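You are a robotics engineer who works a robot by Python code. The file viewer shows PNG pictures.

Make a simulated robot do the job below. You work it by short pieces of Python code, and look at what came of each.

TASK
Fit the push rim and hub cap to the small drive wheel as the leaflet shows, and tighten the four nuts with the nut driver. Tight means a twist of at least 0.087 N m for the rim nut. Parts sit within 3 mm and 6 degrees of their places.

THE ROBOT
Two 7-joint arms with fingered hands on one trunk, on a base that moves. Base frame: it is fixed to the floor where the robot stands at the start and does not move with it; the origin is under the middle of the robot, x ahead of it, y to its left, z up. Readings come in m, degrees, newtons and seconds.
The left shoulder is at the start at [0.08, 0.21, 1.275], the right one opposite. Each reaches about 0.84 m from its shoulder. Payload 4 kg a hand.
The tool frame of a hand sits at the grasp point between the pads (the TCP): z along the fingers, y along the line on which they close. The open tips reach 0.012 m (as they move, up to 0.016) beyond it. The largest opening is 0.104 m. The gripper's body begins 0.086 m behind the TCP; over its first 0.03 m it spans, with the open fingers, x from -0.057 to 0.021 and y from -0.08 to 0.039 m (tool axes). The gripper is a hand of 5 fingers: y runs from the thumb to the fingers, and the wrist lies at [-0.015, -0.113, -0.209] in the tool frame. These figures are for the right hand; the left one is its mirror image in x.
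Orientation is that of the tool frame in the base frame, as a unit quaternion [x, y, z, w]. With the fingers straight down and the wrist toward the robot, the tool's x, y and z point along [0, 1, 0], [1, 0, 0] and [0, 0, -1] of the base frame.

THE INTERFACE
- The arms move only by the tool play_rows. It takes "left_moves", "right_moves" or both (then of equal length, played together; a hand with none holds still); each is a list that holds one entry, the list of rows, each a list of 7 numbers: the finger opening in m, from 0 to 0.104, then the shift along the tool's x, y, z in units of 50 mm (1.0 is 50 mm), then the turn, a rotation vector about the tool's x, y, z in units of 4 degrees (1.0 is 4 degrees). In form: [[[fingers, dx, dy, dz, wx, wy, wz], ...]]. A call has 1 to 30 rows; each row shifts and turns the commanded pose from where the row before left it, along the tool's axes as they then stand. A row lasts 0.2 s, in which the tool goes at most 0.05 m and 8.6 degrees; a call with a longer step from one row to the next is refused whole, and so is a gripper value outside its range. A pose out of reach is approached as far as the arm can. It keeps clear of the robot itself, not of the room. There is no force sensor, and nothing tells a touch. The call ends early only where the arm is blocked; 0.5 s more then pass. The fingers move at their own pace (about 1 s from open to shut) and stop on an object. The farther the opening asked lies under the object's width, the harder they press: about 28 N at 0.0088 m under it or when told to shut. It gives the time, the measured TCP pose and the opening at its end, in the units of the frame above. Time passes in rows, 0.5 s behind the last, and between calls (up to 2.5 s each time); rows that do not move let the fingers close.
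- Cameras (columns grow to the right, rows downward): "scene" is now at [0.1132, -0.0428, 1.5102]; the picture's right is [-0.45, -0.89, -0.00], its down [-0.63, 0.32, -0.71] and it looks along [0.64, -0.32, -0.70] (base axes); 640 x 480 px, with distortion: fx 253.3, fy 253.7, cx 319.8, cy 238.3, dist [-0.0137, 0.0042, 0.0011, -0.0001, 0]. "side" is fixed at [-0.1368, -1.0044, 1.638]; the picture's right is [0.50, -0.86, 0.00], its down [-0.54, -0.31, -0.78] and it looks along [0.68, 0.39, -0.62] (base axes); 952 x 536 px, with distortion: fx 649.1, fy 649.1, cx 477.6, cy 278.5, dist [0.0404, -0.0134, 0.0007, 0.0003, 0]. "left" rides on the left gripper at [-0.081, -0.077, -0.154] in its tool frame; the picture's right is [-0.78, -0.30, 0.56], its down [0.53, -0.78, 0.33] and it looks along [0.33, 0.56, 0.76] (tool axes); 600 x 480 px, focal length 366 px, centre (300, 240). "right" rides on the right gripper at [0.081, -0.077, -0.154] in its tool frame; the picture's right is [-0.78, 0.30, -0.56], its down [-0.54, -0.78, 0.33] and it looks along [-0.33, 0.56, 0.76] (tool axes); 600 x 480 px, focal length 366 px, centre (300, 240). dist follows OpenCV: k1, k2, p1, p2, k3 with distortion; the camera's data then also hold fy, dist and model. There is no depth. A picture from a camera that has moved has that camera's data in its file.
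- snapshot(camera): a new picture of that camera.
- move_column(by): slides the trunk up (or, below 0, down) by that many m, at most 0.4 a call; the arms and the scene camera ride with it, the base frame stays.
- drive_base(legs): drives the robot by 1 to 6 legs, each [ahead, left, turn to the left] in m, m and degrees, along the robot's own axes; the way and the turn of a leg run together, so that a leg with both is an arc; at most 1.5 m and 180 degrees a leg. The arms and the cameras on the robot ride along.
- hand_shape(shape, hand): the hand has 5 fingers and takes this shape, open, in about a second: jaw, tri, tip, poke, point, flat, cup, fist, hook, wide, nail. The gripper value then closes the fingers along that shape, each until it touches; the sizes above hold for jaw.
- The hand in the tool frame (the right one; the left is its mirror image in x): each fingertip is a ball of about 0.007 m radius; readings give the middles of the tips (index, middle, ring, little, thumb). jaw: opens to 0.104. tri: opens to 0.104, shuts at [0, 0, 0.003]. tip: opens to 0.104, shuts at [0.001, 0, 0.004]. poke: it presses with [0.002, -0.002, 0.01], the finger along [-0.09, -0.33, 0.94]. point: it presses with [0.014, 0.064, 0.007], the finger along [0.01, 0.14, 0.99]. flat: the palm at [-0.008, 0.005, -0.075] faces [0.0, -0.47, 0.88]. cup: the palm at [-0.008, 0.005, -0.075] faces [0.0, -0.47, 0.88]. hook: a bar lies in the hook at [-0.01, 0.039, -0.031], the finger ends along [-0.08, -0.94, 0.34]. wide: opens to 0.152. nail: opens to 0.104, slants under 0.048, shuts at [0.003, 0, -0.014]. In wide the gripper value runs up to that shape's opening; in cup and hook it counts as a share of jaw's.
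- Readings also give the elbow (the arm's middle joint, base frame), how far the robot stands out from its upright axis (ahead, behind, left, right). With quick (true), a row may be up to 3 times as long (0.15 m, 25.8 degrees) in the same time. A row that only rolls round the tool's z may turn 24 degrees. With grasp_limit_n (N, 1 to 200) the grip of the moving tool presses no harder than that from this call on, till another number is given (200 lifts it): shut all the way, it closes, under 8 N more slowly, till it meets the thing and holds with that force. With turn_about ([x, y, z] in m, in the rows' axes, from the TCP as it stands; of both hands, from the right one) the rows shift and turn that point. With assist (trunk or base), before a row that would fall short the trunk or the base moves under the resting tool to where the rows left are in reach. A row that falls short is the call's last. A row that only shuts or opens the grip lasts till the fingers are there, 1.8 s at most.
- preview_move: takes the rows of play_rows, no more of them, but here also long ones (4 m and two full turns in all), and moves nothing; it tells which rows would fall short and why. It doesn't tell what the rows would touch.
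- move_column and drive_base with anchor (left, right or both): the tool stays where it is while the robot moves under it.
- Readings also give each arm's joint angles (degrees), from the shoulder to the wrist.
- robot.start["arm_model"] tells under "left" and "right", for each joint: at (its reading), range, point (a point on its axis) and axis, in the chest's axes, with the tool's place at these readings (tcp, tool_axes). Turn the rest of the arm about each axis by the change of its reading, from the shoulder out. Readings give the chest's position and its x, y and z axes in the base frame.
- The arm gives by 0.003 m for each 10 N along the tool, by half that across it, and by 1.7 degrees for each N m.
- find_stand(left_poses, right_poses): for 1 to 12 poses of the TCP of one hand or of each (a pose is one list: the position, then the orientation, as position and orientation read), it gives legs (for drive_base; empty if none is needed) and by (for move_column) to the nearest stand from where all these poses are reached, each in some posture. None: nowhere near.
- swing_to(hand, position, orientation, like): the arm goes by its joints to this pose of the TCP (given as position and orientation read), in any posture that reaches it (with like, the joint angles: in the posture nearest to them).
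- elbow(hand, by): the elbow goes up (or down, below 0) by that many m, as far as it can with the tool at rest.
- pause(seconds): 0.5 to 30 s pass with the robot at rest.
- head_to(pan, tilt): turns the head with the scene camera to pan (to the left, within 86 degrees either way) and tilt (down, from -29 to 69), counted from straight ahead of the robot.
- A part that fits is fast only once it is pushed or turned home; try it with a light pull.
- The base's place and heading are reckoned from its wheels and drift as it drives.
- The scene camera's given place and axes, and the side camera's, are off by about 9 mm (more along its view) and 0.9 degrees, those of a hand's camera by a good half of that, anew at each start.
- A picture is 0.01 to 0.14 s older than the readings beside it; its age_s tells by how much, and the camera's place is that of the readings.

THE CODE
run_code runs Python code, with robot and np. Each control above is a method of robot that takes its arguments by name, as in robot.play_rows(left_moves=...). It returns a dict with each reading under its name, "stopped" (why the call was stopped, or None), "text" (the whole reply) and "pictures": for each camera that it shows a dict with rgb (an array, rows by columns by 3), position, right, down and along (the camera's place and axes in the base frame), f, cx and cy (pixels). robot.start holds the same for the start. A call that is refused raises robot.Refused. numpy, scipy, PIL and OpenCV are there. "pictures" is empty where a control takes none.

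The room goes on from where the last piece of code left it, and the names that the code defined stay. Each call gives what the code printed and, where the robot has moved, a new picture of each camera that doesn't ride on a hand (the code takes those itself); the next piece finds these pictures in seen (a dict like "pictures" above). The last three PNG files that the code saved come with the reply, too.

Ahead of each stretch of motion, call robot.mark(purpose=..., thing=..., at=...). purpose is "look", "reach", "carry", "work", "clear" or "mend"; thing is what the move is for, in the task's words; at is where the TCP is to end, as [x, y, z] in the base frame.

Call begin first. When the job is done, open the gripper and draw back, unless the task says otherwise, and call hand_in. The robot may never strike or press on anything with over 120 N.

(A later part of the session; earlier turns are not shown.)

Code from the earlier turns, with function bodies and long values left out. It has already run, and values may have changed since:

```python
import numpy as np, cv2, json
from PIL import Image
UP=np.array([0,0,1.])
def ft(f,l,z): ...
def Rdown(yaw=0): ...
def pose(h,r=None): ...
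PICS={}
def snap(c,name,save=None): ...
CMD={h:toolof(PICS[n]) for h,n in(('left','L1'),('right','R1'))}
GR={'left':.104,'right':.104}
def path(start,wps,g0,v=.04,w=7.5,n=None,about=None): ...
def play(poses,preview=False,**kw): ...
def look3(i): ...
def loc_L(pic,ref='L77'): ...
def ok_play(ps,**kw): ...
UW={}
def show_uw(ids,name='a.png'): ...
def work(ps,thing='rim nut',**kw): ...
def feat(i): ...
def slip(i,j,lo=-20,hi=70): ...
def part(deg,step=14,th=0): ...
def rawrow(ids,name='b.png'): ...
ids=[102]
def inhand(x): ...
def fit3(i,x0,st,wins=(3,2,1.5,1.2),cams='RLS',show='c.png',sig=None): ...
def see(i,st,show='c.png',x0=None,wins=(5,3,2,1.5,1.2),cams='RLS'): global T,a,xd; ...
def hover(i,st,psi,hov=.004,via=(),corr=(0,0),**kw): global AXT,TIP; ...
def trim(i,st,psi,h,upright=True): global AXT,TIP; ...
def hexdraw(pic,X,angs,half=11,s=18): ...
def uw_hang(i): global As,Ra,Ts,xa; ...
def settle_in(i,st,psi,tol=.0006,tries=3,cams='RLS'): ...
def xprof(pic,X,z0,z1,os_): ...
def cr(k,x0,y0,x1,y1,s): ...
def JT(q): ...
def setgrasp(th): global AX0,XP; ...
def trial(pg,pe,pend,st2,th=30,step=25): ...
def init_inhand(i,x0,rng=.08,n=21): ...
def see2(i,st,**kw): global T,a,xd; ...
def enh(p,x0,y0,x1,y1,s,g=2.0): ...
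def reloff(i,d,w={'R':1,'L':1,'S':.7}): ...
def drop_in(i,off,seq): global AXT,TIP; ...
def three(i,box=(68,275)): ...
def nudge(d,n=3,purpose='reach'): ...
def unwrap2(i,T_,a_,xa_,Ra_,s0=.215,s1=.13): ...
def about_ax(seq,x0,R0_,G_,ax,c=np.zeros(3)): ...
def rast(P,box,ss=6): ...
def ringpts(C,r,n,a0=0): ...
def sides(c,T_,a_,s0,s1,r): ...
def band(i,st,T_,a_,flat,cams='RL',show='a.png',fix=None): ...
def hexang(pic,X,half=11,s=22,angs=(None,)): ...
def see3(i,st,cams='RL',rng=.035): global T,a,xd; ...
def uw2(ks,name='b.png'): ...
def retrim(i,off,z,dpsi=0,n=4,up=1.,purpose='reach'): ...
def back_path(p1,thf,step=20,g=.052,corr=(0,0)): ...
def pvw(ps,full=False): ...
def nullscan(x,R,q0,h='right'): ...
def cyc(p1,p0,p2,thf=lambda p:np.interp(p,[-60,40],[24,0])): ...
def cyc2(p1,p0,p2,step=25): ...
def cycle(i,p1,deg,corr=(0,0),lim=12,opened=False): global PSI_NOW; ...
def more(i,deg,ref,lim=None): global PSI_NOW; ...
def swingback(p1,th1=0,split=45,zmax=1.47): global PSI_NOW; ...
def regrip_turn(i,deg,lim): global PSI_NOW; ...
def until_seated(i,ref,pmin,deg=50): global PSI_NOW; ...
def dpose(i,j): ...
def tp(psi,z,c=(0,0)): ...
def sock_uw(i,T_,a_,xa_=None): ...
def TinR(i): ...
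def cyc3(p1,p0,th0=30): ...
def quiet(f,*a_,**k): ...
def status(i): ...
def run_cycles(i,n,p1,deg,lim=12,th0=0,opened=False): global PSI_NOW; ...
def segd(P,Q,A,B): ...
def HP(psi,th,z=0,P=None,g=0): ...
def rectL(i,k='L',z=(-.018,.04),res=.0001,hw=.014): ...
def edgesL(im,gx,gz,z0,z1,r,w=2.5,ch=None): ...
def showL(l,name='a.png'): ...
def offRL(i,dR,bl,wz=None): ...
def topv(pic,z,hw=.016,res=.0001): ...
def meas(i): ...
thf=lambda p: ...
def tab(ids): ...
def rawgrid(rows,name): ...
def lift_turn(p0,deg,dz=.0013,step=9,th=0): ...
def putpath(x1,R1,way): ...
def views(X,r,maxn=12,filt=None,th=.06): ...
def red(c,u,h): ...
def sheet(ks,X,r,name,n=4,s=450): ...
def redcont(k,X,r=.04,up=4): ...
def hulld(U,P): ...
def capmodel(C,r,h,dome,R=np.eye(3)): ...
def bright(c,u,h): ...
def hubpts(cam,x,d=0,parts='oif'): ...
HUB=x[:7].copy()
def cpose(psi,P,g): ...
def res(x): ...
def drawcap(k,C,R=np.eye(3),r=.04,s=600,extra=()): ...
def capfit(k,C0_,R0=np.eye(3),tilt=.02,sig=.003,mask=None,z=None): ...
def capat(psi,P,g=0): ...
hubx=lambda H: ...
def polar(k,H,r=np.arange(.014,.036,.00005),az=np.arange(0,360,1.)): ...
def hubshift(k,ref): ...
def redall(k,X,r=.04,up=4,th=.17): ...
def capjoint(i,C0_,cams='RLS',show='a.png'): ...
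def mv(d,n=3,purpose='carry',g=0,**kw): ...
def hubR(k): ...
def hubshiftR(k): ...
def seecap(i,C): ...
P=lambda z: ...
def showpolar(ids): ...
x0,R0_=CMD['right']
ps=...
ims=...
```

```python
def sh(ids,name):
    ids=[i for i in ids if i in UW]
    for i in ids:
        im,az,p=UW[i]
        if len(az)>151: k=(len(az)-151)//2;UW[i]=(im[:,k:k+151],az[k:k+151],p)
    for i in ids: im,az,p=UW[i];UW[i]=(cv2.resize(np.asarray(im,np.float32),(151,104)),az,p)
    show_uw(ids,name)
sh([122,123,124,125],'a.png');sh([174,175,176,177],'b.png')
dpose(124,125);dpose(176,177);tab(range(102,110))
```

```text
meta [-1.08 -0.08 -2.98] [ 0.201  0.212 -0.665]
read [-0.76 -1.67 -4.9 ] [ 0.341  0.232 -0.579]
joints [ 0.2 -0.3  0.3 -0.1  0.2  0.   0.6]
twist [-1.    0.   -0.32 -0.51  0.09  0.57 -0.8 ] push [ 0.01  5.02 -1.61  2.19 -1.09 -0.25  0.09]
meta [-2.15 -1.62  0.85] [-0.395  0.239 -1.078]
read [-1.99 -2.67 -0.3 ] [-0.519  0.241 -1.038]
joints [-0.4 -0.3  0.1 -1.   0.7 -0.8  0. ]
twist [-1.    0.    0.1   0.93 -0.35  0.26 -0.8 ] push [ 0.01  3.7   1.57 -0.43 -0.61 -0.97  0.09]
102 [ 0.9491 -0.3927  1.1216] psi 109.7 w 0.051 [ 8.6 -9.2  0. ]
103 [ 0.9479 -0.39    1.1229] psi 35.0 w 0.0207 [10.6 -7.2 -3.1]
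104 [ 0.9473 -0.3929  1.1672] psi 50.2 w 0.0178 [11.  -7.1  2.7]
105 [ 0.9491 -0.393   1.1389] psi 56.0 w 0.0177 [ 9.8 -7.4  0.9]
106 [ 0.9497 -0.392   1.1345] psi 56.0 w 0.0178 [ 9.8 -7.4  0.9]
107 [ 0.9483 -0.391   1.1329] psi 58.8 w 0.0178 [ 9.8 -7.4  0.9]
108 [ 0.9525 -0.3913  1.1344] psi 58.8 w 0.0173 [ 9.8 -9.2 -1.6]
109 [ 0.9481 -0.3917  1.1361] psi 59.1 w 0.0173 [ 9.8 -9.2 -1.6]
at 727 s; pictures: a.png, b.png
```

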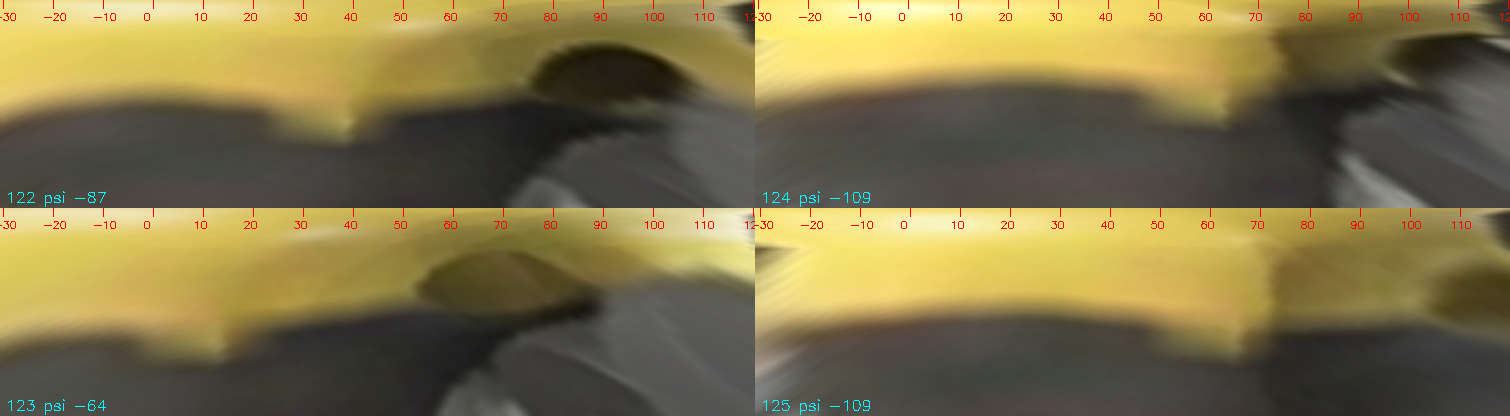

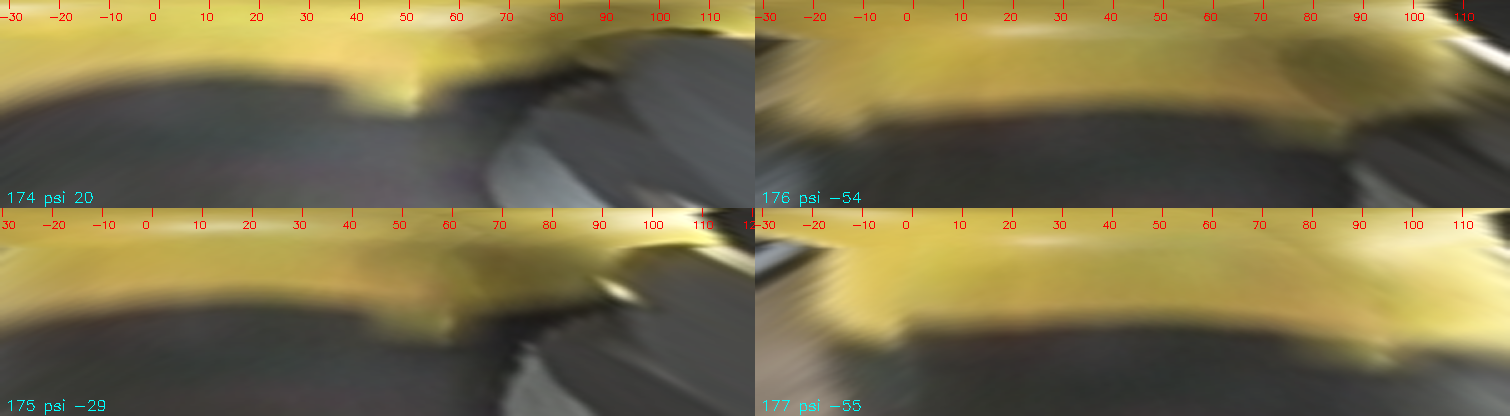

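```python
x0,R0_=pose('left');CMD['left']=(x0,R0_)
ps=path((x0,R0_),[(x0+ft(-.07,.06,.04),R0_,.1)],GR['left'],v=.03);print(len(ps),play({'left':ps},True).split('\n')[0])
robot.mark(purpose='clear',thing='small drive wheel',at=ps[-1][0].tolist());r=play({'left':ps})
look3(279);Image.fromarray(np.hstack([PICS['R279']['rgb'],PICS['L279']['rgb']])).save('a.png')
```

```text
5 every row is in reach
left t 728.9 tf [0.7296 0.1036 1.0874] yaw/tilts [-60.03 -27.19 -11.19] err [ 0.3 -0.9 -1.6] w 0.0979 stop None
R279 cam-derived tf [ 0.6601 -0.5371  1.099 ] yaw/tilts [ 0.24 -0.2   0.27] vs cmd [ 0.1  2.9 -1. ] [ 0.28 -0.2   0.24]
at 729 s; pictures: scene, side, a.png
```

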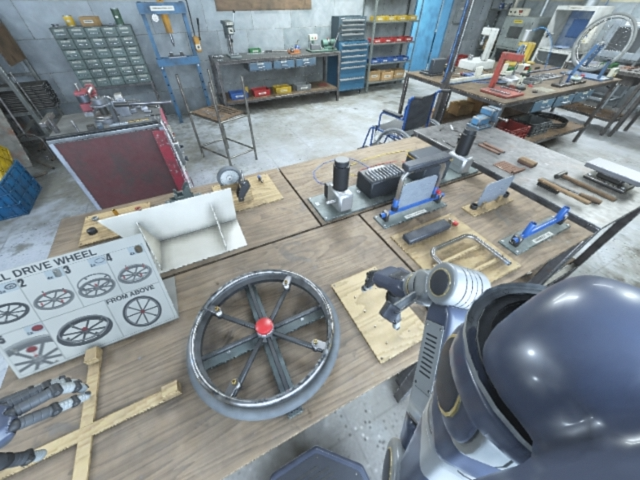

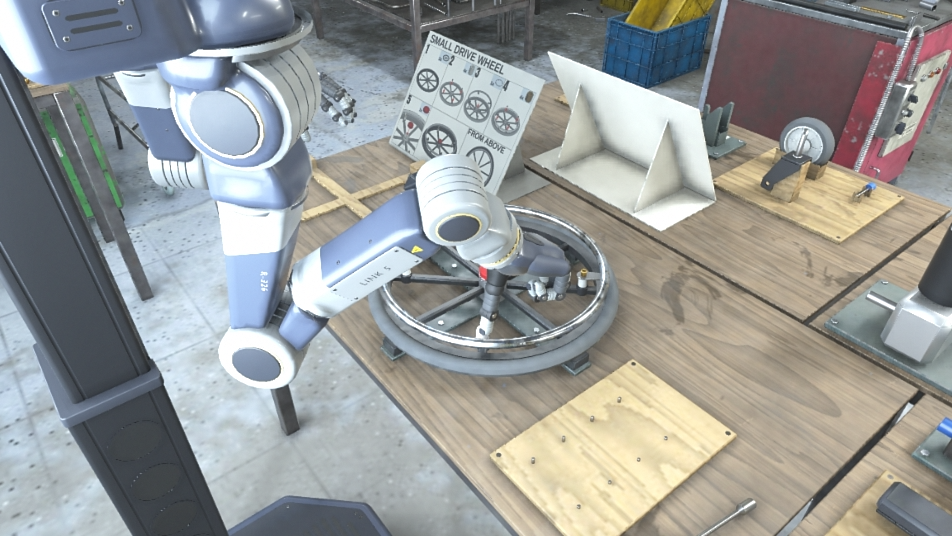

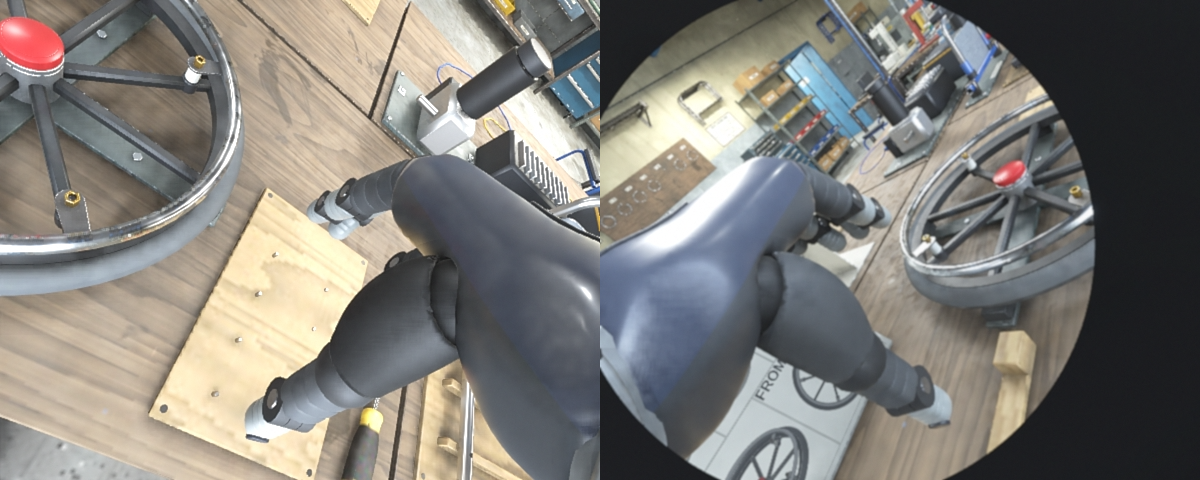

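Request:
hand_in()

```text
Handed in.
```

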